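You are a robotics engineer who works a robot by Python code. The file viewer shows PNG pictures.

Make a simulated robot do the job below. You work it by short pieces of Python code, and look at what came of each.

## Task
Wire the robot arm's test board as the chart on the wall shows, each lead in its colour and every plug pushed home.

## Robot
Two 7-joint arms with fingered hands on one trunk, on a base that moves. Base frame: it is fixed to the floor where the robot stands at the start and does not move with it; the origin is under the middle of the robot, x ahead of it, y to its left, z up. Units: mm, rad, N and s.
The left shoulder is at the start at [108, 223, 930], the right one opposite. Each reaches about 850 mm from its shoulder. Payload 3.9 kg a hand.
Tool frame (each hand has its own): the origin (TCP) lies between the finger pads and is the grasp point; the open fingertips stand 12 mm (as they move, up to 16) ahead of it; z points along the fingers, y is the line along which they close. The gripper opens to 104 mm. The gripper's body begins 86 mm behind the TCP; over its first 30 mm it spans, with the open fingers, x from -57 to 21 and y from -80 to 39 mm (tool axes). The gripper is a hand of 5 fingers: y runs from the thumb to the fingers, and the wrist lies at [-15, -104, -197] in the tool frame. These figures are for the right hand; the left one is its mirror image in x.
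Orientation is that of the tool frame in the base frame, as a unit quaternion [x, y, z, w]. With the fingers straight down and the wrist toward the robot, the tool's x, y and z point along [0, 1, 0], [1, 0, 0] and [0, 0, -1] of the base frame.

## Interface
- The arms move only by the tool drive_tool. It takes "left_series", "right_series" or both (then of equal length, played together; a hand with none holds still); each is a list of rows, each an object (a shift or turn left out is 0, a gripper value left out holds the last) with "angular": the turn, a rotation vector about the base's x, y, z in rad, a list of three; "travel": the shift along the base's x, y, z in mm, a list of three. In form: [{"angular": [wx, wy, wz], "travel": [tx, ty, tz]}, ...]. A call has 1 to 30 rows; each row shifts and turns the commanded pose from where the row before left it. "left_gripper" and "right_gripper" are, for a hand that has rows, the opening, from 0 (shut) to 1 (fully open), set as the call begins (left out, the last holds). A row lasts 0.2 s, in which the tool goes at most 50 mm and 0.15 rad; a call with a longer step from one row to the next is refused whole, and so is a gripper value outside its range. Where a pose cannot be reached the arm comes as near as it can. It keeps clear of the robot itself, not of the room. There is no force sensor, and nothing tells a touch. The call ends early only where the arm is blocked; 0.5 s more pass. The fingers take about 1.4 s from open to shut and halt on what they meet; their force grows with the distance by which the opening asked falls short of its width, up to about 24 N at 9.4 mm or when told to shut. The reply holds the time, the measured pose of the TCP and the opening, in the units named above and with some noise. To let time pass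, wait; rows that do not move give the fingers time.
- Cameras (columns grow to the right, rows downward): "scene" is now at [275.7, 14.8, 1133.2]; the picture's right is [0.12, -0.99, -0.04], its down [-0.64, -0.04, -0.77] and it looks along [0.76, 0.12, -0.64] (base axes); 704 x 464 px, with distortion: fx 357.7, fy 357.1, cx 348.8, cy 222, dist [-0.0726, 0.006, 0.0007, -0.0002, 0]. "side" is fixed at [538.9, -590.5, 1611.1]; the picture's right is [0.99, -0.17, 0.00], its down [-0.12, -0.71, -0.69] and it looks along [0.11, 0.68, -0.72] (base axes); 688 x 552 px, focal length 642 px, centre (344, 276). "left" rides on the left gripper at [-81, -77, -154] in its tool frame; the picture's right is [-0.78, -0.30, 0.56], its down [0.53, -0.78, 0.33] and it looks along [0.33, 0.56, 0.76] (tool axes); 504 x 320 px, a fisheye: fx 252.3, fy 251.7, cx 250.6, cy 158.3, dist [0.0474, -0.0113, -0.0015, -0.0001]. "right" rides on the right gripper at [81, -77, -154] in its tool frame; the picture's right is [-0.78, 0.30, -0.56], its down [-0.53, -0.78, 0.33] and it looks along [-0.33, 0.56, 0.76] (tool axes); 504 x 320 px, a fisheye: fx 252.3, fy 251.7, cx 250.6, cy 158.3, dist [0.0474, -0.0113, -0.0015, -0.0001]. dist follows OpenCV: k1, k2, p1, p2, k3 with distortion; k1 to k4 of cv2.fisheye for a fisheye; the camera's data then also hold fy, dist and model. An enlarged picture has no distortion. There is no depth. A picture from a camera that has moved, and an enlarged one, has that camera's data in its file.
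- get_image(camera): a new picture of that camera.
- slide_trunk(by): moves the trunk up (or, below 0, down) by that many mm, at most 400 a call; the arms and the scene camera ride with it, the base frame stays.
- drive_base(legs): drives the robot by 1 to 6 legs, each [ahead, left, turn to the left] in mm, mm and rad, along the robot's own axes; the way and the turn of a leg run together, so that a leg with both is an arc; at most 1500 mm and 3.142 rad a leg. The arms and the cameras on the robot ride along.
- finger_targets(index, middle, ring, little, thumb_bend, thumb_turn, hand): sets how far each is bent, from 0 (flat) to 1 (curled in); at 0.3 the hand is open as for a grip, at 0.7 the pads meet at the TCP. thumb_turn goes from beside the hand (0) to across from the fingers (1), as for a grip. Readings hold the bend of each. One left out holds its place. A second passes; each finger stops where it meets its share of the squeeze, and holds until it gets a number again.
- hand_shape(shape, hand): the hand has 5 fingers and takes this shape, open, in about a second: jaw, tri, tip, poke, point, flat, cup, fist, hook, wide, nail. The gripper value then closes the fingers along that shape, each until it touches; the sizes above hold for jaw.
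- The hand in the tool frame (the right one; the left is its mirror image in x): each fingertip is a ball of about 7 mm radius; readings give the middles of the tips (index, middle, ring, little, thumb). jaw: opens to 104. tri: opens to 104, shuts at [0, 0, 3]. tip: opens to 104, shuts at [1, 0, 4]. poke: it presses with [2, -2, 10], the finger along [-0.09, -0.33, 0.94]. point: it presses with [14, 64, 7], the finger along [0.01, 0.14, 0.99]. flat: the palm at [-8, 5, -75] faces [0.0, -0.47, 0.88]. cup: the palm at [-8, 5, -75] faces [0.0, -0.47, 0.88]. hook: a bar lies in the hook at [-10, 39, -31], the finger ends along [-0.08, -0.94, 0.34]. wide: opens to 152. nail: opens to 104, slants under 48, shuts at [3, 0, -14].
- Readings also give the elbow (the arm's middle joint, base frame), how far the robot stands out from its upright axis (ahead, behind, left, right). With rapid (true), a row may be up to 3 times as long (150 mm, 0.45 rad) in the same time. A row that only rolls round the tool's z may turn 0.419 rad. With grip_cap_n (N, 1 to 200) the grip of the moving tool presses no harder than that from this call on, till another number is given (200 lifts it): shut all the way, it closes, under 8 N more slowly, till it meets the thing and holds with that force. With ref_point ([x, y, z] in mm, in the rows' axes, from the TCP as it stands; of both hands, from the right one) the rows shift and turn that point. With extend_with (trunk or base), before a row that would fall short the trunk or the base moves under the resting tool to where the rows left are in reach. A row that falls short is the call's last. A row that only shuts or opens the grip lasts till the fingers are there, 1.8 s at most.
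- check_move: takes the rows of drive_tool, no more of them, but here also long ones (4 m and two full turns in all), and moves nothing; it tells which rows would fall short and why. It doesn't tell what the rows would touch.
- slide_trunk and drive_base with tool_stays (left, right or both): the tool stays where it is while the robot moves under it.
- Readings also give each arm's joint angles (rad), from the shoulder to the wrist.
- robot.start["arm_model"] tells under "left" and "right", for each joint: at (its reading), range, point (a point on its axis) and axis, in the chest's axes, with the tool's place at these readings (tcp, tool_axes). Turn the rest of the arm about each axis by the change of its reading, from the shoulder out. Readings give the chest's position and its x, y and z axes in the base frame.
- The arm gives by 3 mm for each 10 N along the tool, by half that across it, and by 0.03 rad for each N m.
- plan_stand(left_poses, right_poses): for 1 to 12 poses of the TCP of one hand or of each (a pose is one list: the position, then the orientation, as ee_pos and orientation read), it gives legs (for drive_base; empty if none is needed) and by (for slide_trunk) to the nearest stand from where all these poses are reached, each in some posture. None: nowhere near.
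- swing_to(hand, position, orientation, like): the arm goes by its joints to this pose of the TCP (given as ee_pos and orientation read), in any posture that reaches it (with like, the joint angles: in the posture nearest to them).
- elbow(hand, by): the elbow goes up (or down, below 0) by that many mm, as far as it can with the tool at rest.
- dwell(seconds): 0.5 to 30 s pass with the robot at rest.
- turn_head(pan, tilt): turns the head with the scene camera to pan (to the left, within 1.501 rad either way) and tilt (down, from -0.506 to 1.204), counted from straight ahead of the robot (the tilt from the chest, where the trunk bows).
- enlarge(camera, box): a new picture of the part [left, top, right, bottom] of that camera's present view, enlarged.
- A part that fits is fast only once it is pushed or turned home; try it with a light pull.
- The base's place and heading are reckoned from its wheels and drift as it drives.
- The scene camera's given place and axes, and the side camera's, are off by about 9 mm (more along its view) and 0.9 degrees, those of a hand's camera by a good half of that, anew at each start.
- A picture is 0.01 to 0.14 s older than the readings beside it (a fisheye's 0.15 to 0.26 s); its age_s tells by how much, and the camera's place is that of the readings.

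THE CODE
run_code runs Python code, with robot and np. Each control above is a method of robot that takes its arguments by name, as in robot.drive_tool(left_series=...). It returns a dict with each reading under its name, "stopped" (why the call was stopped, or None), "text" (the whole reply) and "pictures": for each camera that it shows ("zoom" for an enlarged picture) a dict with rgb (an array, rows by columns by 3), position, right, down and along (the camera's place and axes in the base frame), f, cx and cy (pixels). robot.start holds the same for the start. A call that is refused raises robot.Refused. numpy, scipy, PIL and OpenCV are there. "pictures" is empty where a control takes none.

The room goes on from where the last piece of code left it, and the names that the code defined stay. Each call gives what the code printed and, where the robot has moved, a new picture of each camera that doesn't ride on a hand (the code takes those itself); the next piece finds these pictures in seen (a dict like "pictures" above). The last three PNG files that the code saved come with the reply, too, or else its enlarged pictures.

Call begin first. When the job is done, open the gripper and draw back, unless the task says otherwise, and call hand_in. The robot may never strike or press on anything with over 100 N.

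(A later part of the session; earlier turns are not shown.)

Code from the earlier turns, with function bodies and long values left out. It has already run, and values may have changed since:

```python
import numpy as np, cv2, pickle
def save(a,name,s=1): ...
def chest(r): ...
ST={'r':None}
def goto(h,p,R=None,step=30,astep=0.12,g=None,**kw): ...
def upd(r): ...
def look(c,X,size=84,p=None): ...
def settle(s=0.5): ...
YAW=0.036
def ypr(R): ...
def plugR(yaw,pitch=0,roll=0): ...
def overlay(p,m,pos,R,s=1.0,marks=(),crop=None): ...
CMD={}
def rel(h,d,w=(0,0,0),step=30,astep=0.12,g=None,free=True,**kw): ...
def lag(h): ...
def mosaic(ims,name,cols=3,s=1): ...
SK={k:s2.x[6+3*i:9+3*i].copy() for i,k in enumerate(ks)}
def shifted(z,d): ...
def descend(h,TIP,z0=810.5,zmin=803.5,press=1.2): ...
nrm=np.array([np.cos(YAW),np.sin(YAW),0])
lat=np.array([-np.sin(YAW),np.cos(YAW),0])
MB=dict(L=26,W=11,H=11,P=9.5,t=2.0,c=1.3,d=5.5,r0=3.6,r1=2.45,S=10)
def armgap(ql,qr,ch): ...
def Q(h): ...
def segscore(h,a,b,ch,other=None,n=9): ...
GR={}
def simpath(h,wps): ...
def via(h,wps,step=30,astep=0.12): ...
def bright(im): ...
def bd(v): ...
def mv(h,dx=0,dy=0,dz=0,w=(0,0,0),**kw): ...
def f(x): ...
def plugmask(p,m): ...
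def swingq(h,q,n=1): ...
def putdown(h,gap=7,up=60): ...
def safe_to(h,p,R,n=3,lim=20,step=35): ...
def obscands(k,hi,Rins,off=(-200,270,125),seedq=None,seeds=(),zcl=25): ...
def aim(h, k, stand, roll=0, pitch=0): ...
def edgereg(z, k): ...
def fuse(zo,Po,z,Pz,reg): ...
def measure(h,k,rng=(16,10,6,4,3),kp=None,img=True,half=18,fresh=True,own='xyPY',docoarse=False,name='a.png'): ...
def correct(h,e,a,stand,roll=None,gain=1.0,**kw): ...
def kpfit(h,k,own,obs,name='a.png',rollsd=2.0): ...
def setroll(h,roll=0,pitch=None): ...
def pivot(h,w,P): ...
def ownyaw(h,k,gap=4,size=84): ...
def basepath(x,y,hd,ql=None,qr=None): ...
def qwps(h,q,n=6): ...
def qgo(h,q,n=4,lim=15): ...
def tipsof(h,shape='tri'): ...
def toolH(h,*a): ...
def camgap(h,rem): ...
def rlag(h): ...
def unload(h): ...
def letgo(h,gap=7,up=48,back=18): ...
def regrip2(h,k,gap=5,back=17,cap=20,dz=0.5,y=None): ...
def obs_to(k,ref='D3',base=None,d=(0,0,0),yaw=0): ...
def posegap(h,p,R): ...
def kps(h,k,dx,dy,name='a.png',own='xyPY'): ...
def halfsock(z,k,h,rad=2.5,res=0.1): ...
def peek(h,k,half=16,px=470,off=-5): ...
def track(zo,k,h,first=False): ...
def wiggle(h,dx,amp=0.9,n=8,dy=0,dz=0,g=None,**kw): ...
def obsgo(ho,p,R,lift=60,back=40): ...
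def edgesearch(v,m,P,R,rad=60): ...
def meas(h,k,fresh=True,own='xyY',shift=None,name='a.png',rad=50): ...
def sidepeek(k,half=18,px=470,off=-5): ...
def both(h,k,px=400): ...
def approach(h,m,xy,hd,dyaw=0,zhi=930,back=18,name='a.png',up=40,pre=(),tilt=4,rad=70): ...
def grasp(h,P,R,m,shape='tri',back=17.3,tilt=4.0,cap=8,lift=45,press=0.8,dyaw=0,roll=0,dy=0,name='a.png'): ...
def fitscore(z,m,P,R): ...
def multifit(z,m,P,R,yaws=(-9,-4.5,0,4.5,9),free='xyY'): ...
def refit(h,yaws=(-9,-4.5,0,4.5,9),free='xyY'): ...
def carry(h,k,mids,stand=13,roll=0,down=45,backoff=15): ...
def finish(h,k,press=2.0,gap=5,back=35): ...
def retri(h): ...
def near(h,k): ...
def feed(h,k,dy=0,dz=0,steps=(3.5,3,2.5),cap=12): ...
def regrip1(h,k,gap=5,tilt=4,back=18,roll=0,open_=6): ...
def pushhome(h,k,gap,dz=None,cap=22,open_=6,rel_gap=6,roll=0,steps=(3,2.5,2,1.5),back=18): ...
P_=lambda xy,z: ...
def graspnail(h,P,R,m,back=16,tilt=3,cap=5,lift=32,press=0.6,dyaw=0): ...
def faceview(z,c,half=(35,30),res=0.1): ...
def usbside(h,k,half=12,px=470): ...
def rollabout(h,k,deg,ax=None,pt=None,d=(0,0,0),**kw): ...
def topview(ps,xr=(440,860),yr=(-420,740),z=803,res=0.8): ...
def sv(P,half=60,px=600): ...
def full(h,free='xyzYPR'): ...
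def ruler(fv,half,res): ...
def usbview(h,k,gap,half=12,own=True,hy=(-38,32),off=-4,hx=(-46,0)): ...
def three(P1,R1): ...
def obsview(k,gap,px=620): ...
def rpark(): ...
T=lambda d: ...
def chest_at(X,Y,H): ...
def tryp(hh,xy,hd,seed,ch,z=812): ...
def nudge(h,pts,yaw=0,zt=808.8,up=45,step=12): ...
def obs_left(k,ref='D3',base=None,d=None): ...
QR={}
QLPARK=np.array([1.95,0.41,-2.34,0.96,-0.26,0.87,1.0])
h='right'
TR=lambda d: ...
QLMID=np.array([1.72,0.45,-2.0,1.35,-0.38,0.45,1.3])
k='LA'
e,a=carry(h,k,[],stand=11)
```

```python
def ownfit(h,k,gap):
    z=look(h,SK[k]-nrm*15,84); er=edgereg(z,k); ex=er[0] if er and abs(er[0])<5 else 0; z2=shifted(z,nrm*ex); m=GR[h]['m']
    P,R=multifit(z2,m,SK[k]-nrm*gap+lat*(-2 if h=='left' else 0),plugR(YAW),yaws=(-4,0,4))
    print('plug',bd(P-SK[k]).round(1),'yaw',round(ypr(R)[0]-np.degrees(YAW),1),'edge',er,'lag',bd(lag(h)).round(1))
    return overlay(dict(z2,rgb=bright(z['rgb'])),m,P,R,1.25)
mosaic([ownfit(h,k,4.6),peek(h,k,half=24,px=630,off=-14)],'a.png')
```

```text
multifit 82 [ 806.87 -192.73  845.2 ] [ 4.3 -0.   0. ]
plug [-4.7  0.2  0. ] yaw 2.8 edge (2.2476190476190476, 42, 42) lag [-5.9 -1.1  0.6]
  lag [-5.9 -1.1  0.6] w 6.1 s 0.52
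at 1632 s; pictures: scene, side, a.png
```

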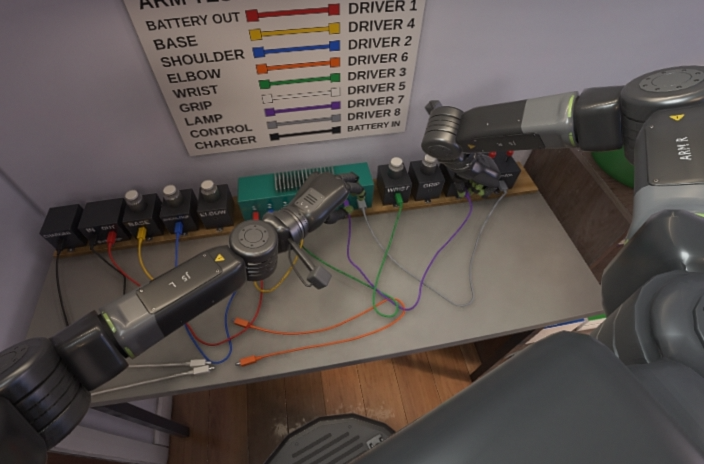

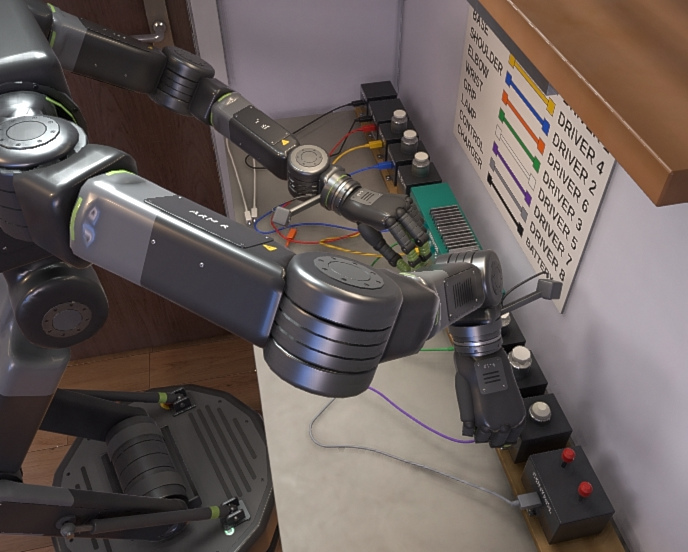

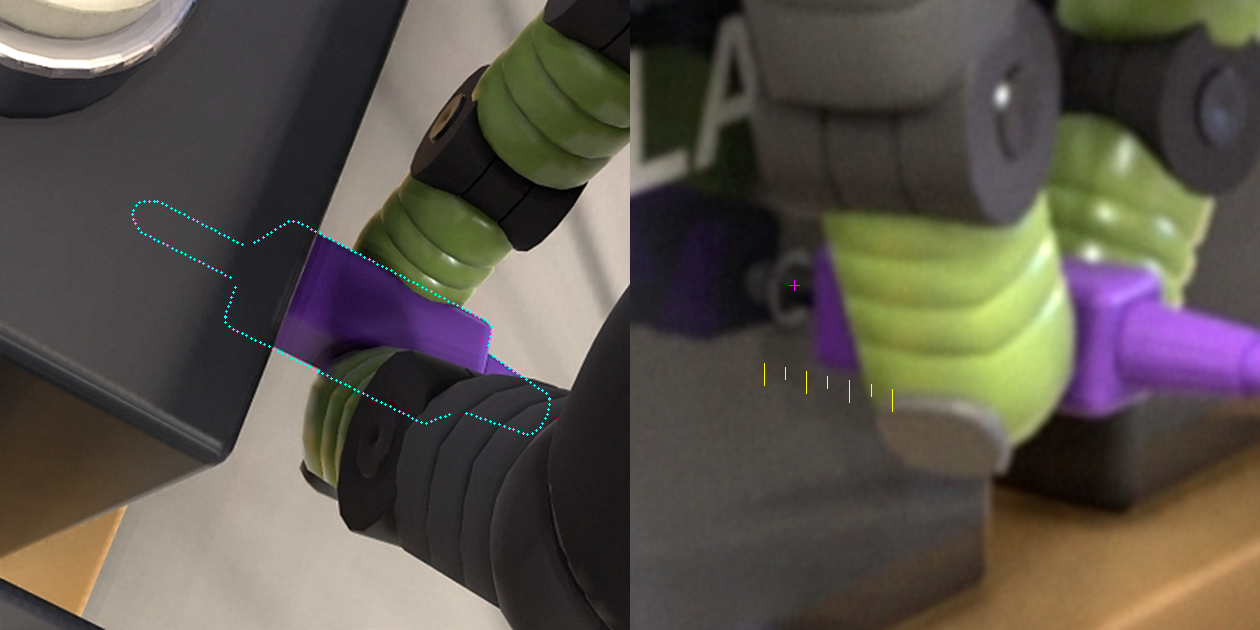

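```python
wiggle(h,0.6,amp=0.7,dy=1.1); ims=[peek(h,k)]
wiggle(h,1.2,amp=0.7); ims.append(peek(h,k)); ims.append(ownfit(h,k,2)); mosaic(ims,'a.png',cols=3)
```

```text
lag [-3.3 -1.6  0.7] w 5.9 s 0.48
  lag [-4.4 -1.6  1.7] w 5.9 s 0.44
multifit 58 [ 810.54 -191.86  845.2 ] [ 2.6 -0.   0. ]
plug [-1.  1.  0.] yaw 1.2 edge (2.25, 40, 42) lag [-4.4 -1.6  1.7]
at 1637 s; pictures: scene, side, a.png
```

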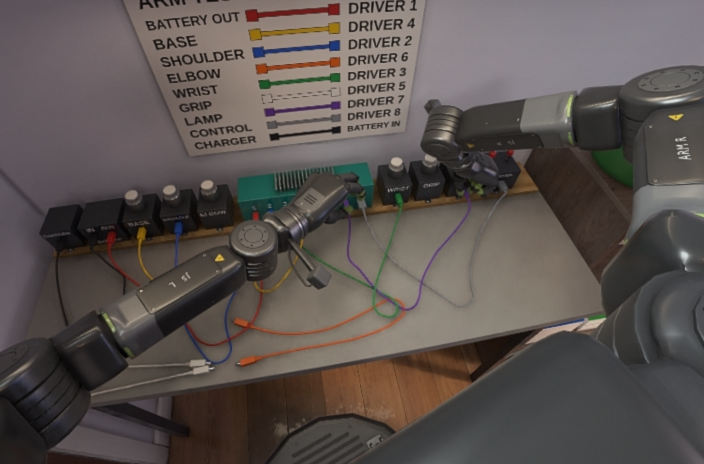

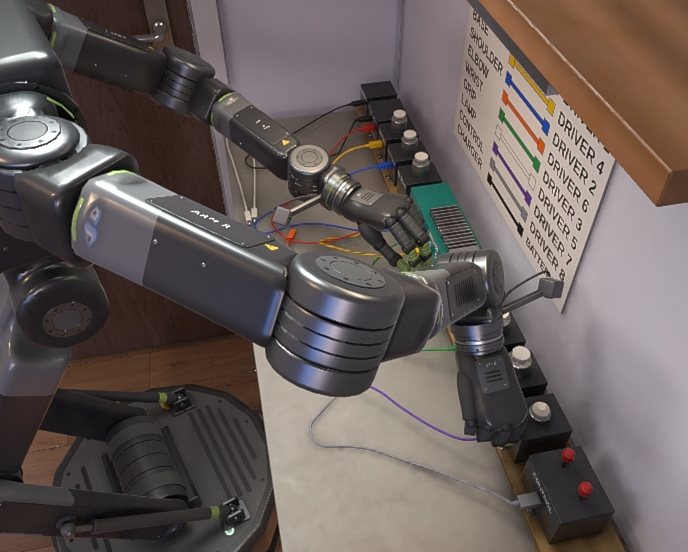

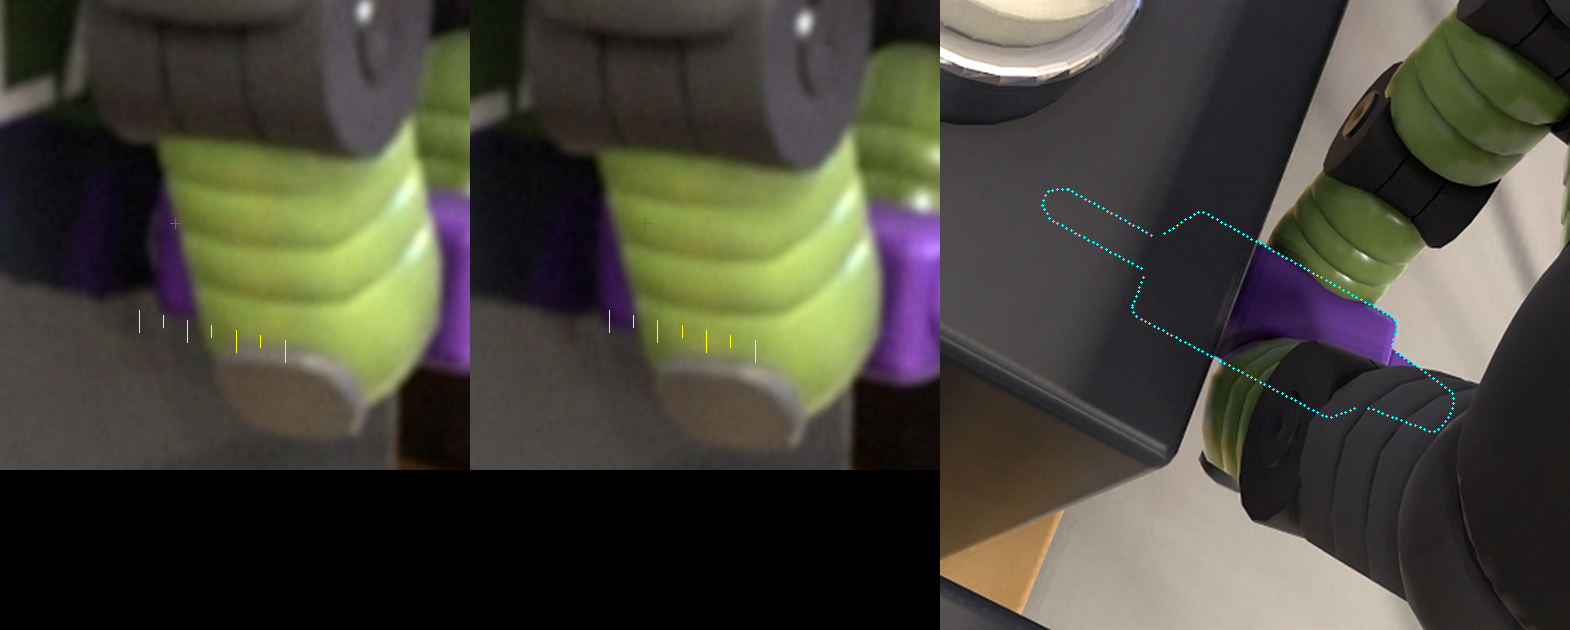

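```python
finish(h,k,press=1.2); retri(h); save(sidepeek(k,half=24,px=600,off=-8),'b.png')
```

```text
lag [-4.7 -0.3 -0.4] w 5.9 s 0.45
  lag [1.  0.9 0.7] w 6.0 s 0.44
  lag [-0.7 -0.9  1.3] w 17.2 s 0.46
at 1650 s; pictures: scene, side, a.png, b.png
```

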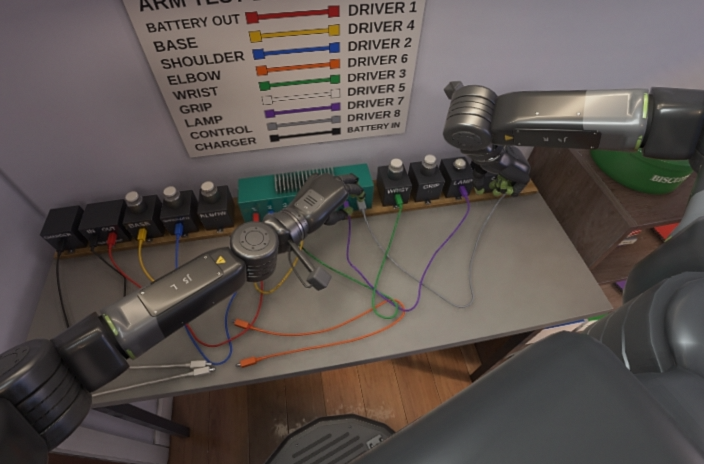

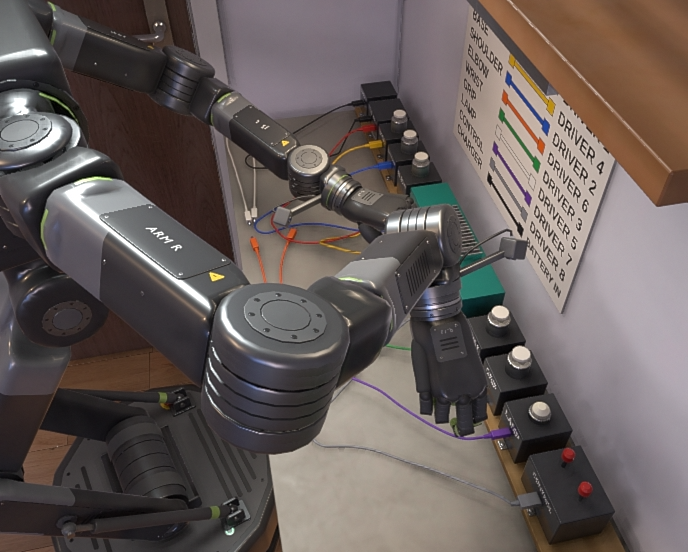

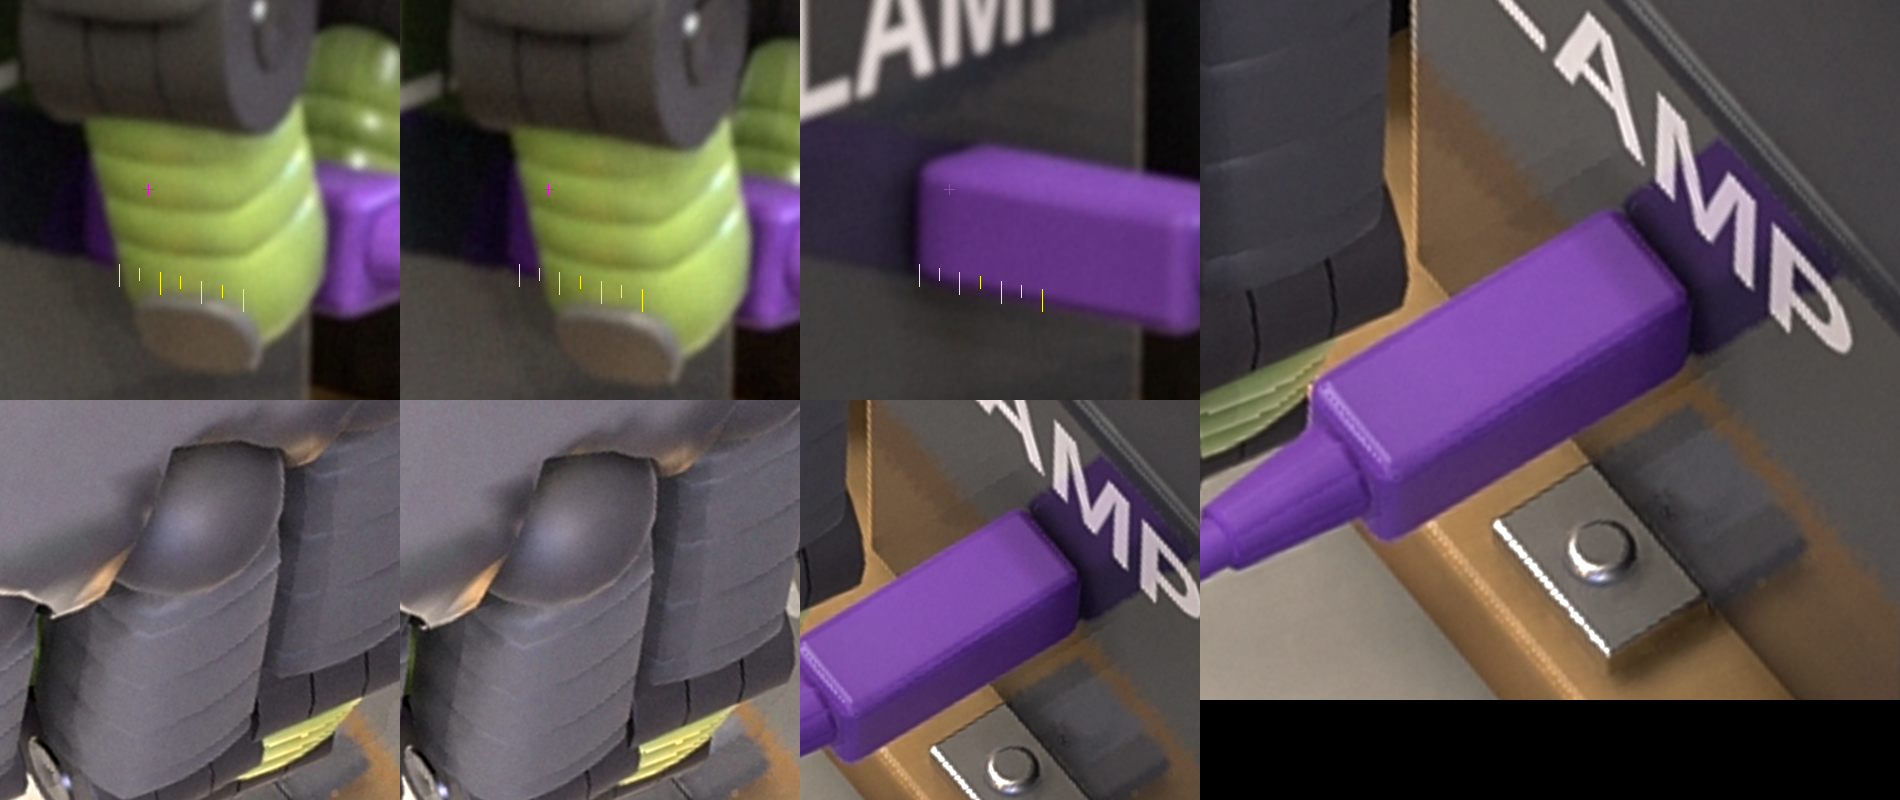

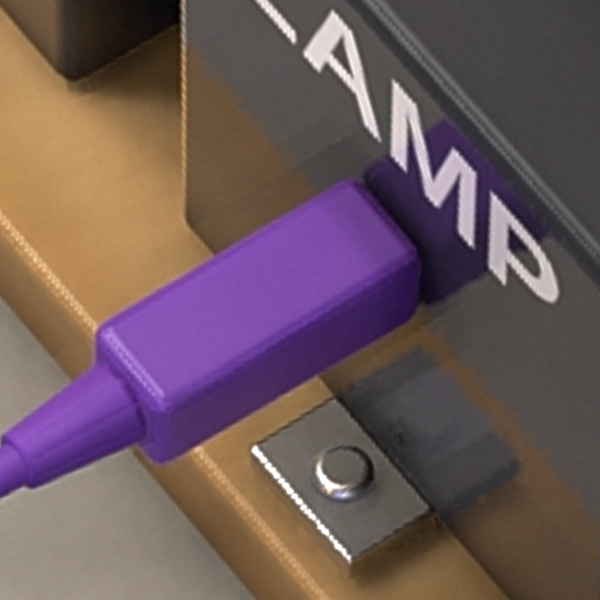

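```python
ch3=chest(ST['r']); p0,R0=CMD['left']; wps=[(p0+[-15,20,60],R0)]; assert simpath('left',wps); via('left',wps,step=25)
qgo('left',QLMID,n=3,lim=28); print(segscore('left',Q('left'),QLPARK,ch3,Q('right')))
qgo('left',QLPARK,n=3,lim=28); settle(); print(armgap(Q('left'),QR['white'],ch3))
zc=look('scene',[510,380,803],78); zc2=look('scene',[540,500,803],220)
mosaic([bright(topview([zc],xr=(450,570),yr=(310,450),res=0.2,z=804)),bright(topview([zc2],xr=(440,740),yr=(260,720),res=0.5,z=803))],'a.png')
```

```text
[(137, (100, 'boxes'), np.float64(0.0))] [ 1.18  0.18 -1.68  1.53 -0.54 -0.22  1.74] ['every row is in reach']
   [ 1.37  0.27 -1.79  1.49 -0.51 -0.02  1.62] 77 knobs
   [ 1.51  0.37 -1.84  1.43 -0.61  0.23  1.59] 74 knobs
   [ 1.64  0.48 -1.85  1.36 -0.65  0.49  1.49] 67 left
68.64562089557027
   [ 1.68  0.49 -1.89  1.24 -0.69  0.65  1.42] 66 left
   [ 1.73  0.5  -1.9   1.12 -0.73  0.8   1.34] 63 left
   [ 1.78  0.51 -1.9   0.98 -0.76  0.96  1.23] 62 left
138.30105074146306
at 1658 s; pictures: scene, side, a.png
```

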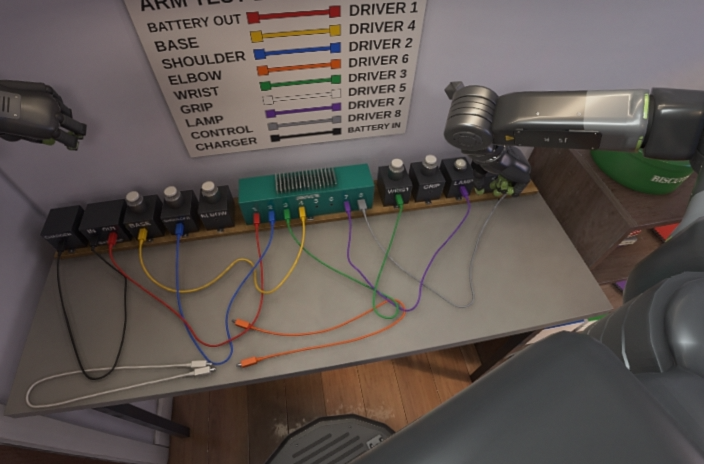

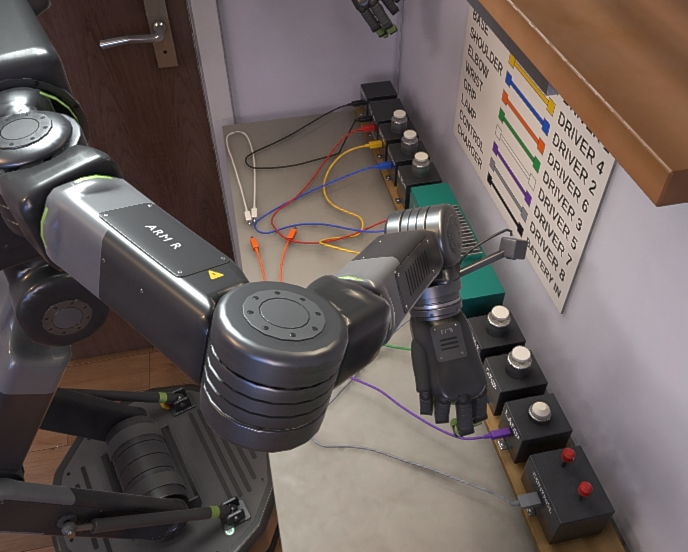

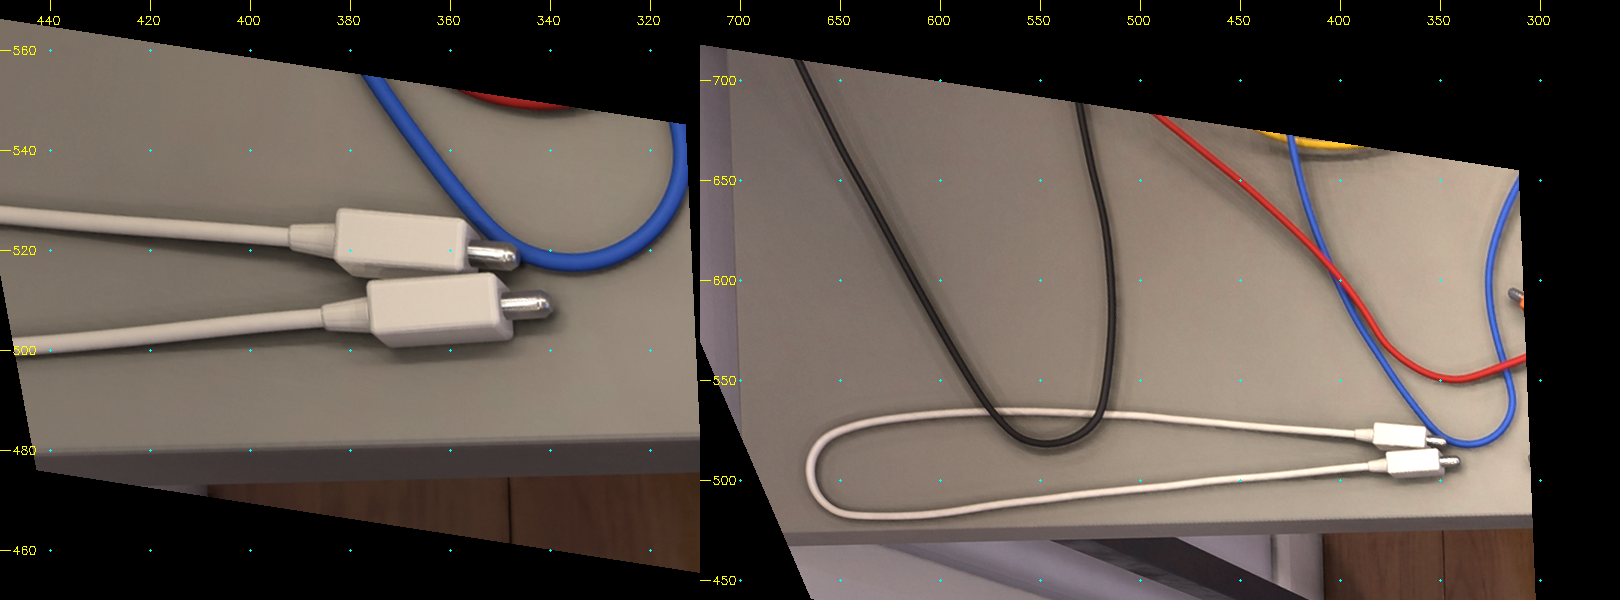

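```python
MW=dict(MB,tone='white'); h='right'
upd(robot.hand_shape(shape='tip',hand=h)); rel(h,[0,0,0],g=28/104,grip_cap_n=10); TIP=tipsof(h,'tip')
Rg=TR(-89); wps=[(np.array([660,-60,960.]),TR(-20)),(np.array([600,150,950.]),TR(-55)),(np.array([510,385,905.]),Rg),(np.array([506,385,850.])-Rg@TIP,Rg)]
ok=simpath(h,wps+[(np.array([506,378,806.])-Rg@TIP,Rg)]); print(ok)
if ok:
    via(h,wps,step=35,astep=0.14); settle(); z=look(h,[505,372,804],84); zz=look(h,[505,380,804],170); print(Q(h),z['position'])
    mosaic([bright(topview([z,zz],xr=(455,560),yr=(320,430),res=0.16,z=810)),bright(zz['rgb'])],'a.png')
```

```text
[(373, (98, 'back'), np.float64(0.0)), (195, (123, 'shelf'), np.float64(0.0)), (91, (148, 'shelf'), np.float64(0.0)), (95, (105, 'table'), np.float64(0.0)), (117, (61, 'table'), np.float64(0.0))] [ 1.17 -0.19 -1.74  0.87 -1.2   1.44  1.34] ['every row is in reach']
True
[ 1.22 -0.16 -1.66  0.98 -1.21  1.49  1.44] [ 588.92  319.   1013.57]
at 1667 s; pictures: scene, side, a.png
```

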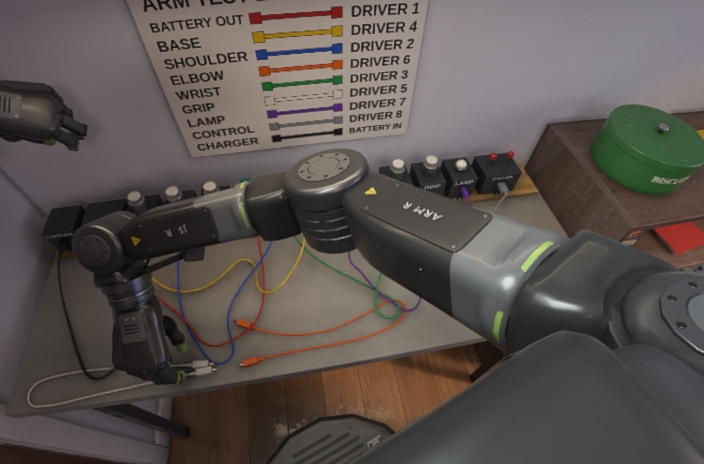

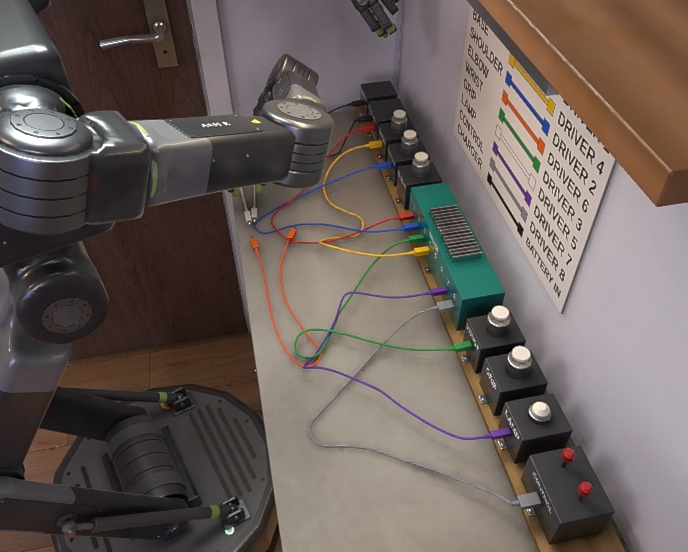

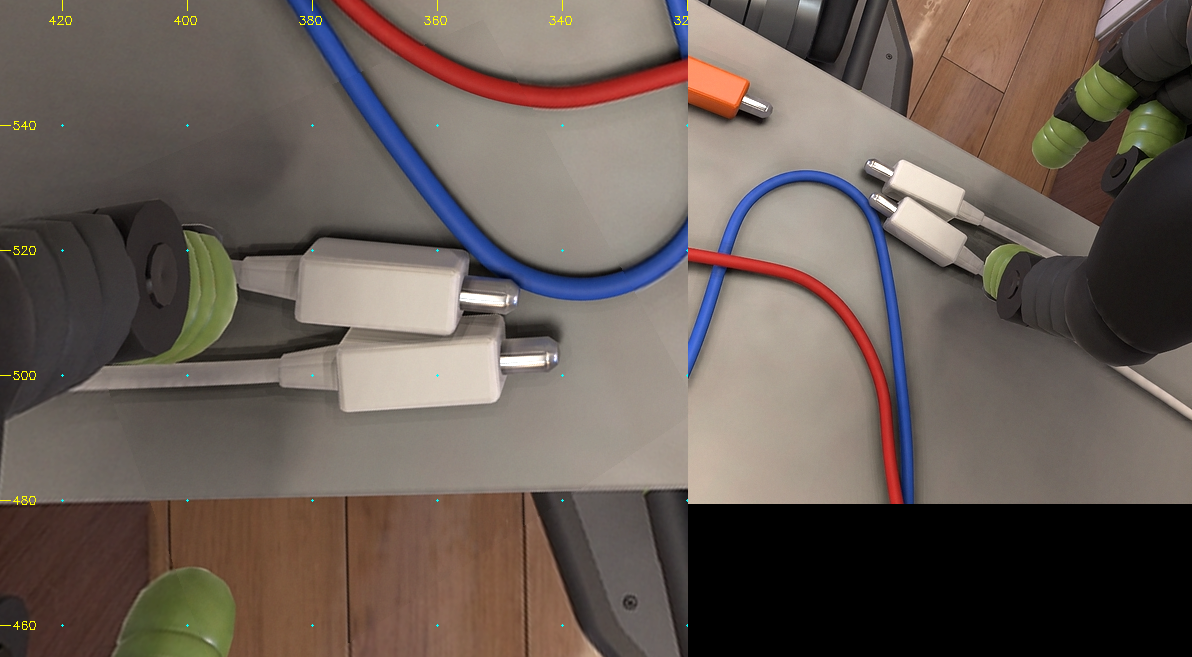

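```python
rel(h,[0,0,0],g=30/104); Rg=TR(-90)
goto(h,np.array([506.5,386,826.])-Rg@TIP,Rg,step=14); zc_=descend(h,TIP,z0=811.5,zmin=805,press=-0.6)
rel(h,[0,-17,0],step=5,free=False); rel(h,[0,0,-0.8],free=False); rel(h,[0,0,0],g=0.0,grip_cap_n=12); settle(); print(ST['r']['right_width'])
ims=[bright(look(h,[506,365,806],84)['rgb'])]
rel(h,[0,0,25],step=8); settle(); ims.append(bright(look(h,[506,365,831],84)['rgb'])); print(ST['r']['right_width']); mosaic(ims,'a.png')
```

```text
descend [(810.0, 0.8), (808.5, 0.2), (807.0, 1.6), (805.5, 3.1)] contact 808.6
18.5
18.4
at 1678 s; pictures: scene, side, a.png
```

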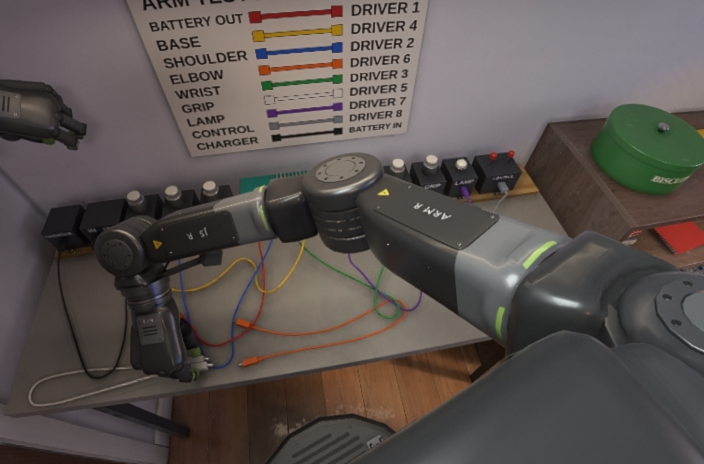

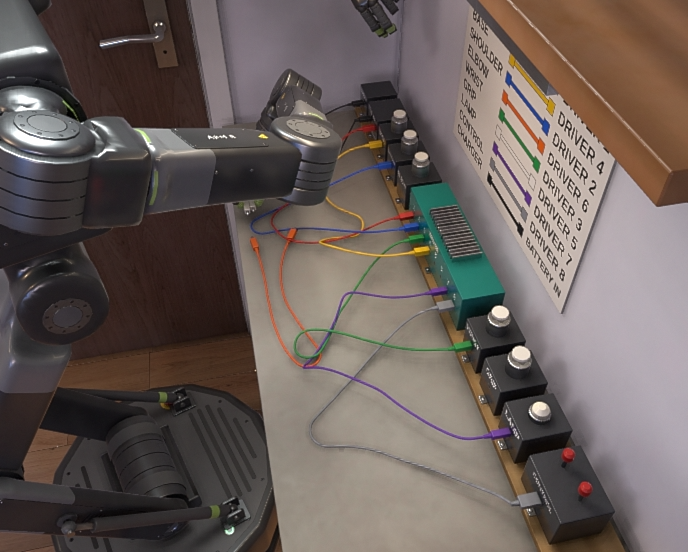

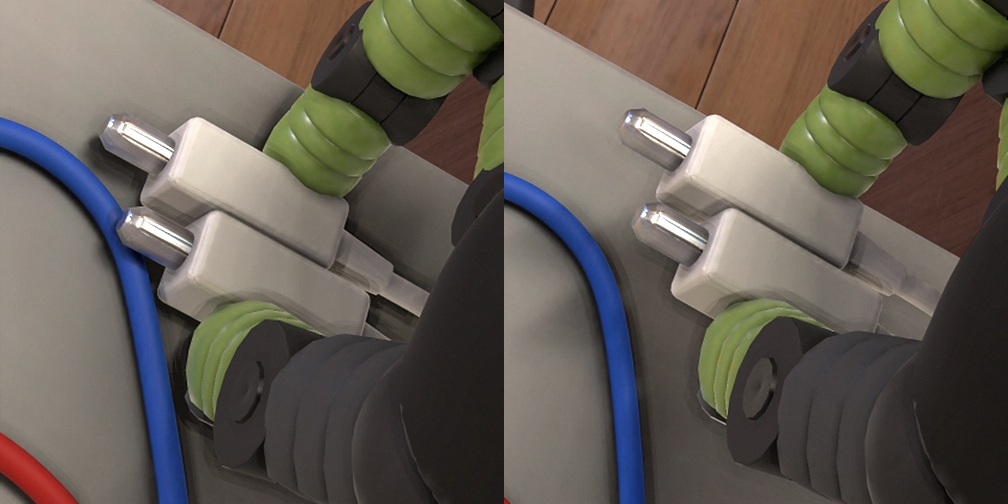

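```python
p0=CMD[h][0].copy(); wps=[(np.array([540,340,862.]),TR(-85)),(np.array([572,250,868.]),TR(-82)),(np.array([586,152,860.]),TR(-84))]
assert simpath(h,wps); via(h,wps,step=12); settle(); print(ST['r']['right_width'])
z=look(h,CMD[h][0]+[0,-5,-6],84); zz=look(h,[586,150,803],200); zl=look('left',[560,380,803],200); zsd=look('side',[560,400,803],200)
mosaic([cv2.resize(bright(x['rgb']),(560,560)) for x in (z,zz,zsd)],'a.png',cols=3)
```

```text
[(106, (94, 'table'), np.float64(0.0)), (113, (115, 'table'), np.float64(0.0)), (169, (112, 'table'), np.float64(0.0))] [ 1.25  0.54 -1.65  1.57 -1.26  1.57  1.27] ['every row is in reach']
18.6
at 1686 s; pictures: scene, side, a.png
```

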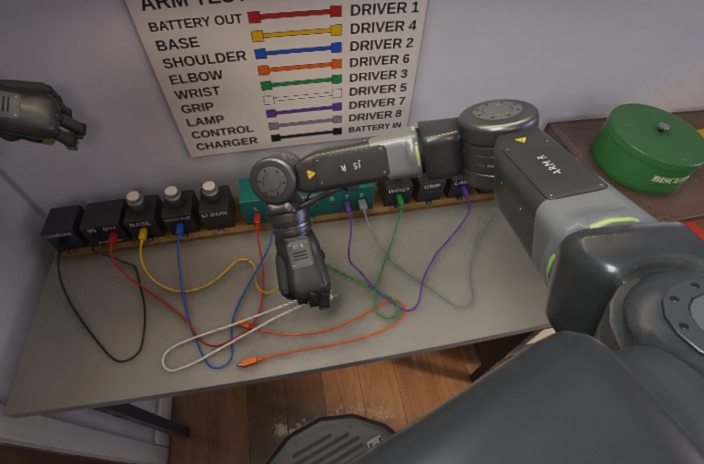

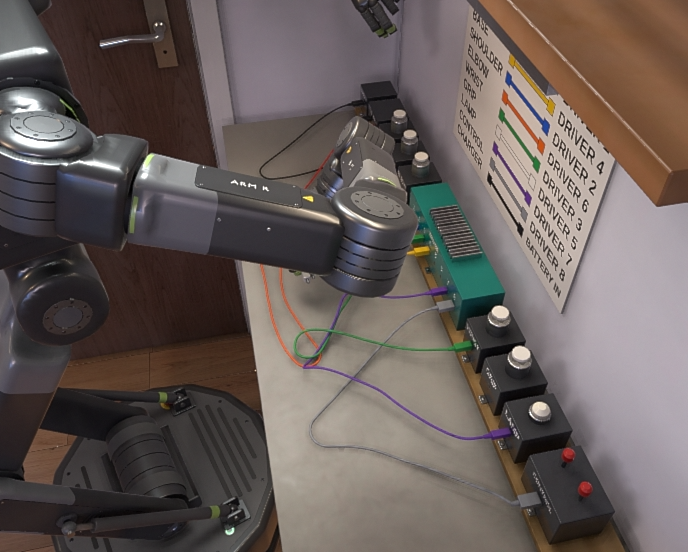

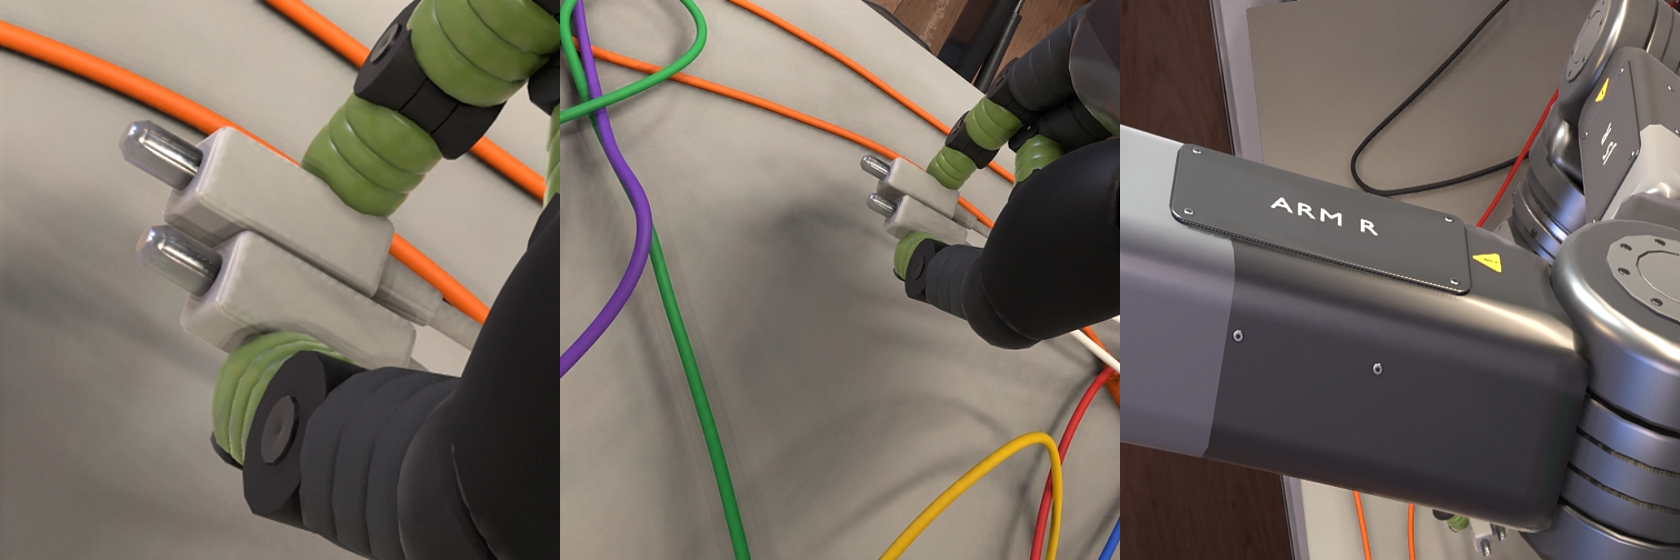

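```python
tz=(CMD[h][0]+CMD[h][1]@TIP)[2]; rel(h,[2,0,818-tz],step=12); rel(h,[0,0,-8.5],step=3,free=False); rel(h,[0,0,0],g=40/104); settle(); rel(h,[0,0,30],step=10); rel(h,[0,25,25]); settle()
zz=look(h,[588,160,804],140); save(bright(topview([zz],xr=(520,680),yr=(80,260),res=0.22,z=810)),'a.png')
```

```text
at 1696 s; pictures: scene, side, a.png
```

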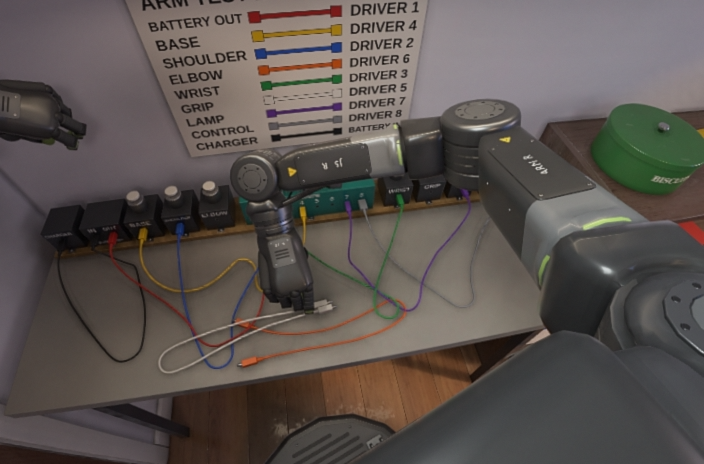

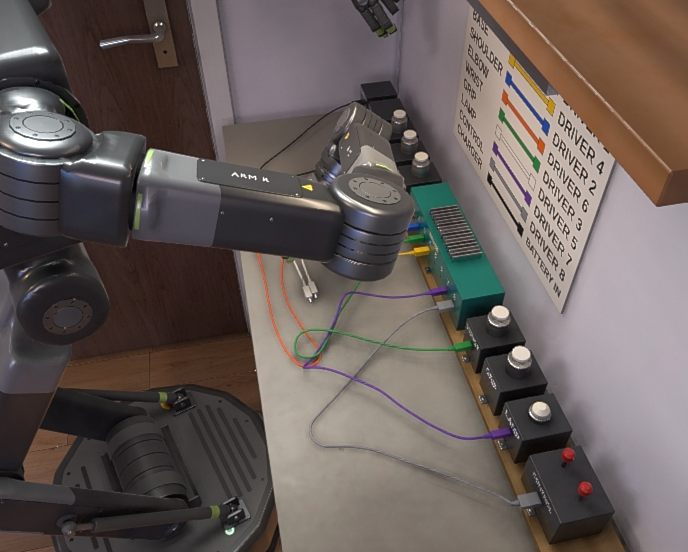

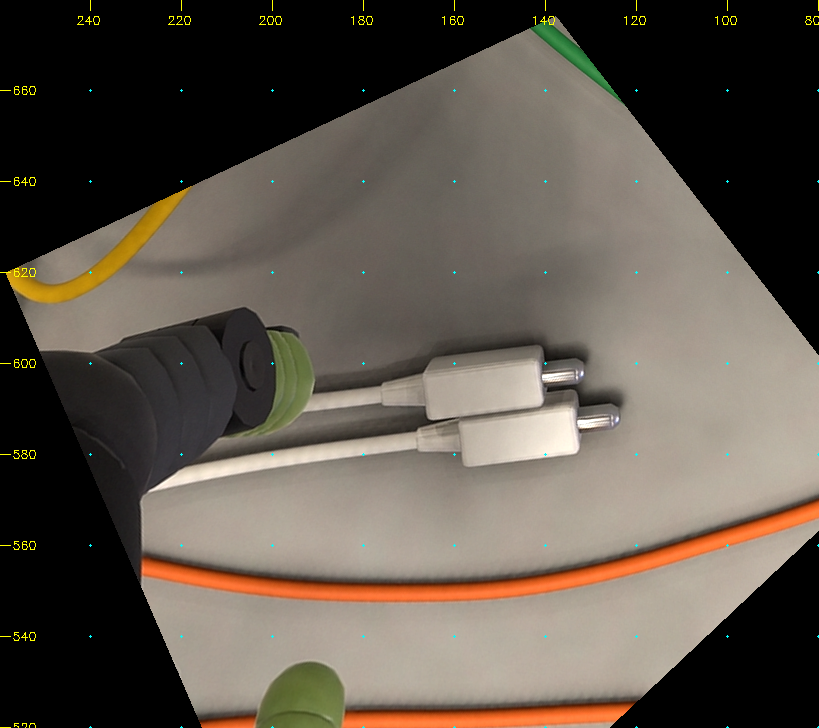

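```python
rel(h,[0,0,0],g=13/104,grip_cap_n=6); Rg=toolH(h,np.radians(-85),0.0)
goto(h,np.array([586.5,110,850.])-Rg@TIP,Rg,step=20); goto(h,np.array([586.5,110,824.])-Rg@TIP,Rg,step=12); zc_=descend(h,TIP,z0=811.5,zmin=805,press=-0.4)
rel(h,[-1.4,16.5,0],step=4,free=False); rel(h,[0,0,0],g=0.0,grip_cap_n=6); settle(); print(ST['r']['right_width'])
ims=[bright(look(h,[586,135,806],84)['rgb'])]
rel(h,[0,0,1.2],free=False); rel(h,[6,-42,0],step=6,free=False); settle(); ims.append(bright(look(h,[590,105,806],110)['rgb'])); mosaic(ims,'a.png')
```

```text
descend [(810.0, -0.1), (808.5, 0.5), (807.0, 1.9), (805.5, 3.1)] contact 808.75
0.0
at 1711 s; pictures: scene, side, a.png
```

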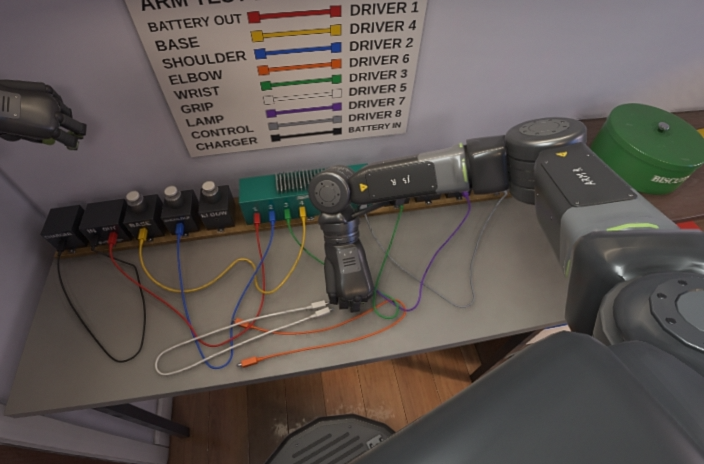

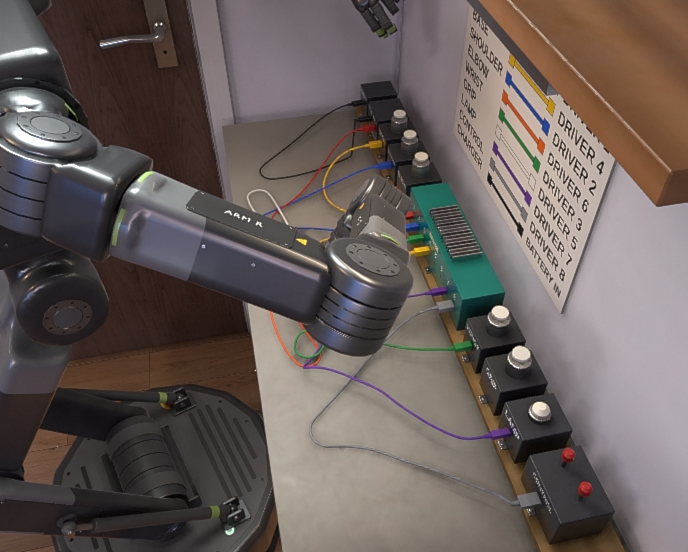

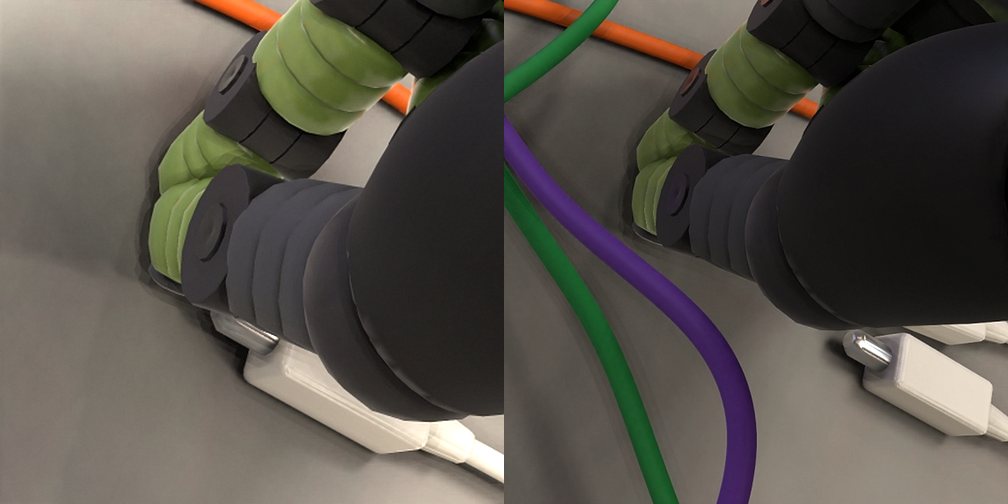

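```python
import inspect
r=mv(h,dz=60)
ps=[look(h,[588,150,804],140)]
im=topview(ps,xr=(520,680),yr=(80,260),res=0.22,z=810)
print(type(im))
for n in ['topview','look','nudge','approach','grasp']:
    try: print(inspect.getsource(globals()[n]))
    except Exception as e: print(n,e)
```

```text
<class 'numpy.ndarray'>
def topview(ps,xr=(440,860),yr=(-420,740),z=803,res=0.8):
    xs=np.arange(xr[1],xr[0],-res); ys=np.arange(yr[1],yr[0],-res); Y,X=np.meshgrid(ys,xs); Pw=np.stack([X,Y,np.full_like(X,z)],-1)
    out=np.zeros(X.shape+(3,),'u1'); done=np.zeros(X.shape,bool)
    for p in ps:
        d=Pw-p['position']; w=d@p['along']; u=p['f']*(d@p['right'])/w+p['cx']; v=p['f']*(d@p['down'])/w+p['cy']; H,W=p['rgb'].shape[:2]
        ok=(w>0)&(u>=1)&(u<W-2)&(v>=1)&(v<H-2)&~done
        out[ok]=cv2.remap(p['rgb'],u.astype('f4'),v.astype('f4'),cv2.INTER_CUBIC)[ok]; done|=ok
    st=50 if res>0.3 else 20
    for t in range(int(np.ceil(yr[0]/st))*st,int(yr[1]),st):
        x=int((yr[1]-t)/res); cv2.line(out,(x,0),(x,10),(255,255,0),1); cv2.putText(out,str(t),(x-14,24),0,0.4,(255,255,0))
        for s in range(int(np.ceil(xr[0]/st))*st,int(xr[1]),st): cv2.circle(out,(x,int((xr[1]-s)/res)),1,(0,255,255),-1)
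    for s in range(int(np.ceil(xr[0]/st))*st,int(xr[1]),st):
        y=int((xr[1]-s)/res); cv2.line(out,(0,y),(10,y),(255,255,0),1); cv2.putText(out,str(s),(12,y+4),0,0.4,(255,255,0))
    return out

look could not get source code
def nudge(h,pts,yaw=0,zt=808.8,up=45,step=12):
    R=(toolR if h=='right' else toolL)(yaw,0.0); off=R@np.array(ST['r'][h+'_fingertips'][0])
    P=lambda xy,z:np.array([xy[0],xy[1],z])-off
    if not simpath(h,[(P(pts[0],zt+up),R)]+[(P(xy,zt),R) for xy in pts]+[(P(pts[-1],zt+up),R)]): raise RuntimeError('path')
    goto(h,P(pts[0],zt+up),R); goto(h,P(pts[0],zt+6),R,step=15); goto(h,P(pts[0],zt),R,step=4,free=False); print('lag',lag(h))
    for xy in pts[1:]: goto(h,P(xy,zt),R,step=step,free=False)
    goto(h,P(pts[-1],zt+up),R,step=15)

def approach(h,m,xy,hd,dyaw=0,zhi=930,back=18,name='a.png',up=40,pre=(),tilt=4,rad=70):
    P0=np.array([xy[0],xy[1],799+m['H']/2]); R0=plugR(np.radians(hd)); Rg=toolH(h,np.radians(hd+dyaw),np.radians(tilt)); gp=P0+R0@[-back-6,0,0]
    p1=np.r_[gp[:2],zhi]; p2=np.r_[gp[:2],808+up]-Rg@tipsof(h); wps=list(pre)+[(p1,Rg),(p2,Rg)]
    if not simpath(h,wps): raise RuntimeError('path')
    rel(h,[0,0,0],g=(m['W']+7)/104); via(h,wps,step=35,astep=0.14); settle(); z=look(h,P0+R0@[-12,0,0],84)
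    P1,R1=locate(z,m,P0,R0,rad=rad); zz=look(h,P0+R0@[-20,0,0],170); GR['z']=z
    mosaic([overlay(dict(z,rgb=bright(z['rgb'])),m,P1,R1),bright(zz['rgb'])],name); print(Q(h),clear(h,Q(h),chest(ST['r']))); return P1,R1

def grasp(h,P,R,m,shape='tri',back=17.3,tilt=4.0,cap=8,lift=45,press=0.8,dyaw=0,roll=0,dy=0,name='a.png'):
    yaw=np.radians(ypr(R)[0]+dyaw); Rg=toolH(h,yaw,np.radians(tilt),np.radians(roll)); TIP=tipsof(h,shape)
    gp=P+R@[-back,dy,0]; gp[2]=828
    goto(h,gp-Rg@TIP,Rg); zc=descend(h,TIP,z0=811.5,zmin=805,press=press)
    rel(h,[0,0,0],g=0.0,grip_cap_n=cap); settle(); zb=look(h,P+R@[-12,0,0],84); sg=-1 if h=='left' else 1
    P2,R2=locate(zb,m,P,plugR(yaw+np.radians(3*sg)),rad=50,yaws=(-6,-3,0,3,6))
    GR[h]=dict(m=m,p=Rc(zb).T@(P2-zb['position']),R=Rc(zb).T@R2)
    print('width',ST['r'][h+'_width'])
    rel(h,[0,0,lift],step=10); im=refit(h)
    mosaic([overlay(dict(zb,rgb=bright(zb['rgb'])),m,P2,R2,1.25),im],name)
at 1714 s; pictures: scene, side, 3754_zoom.png
```

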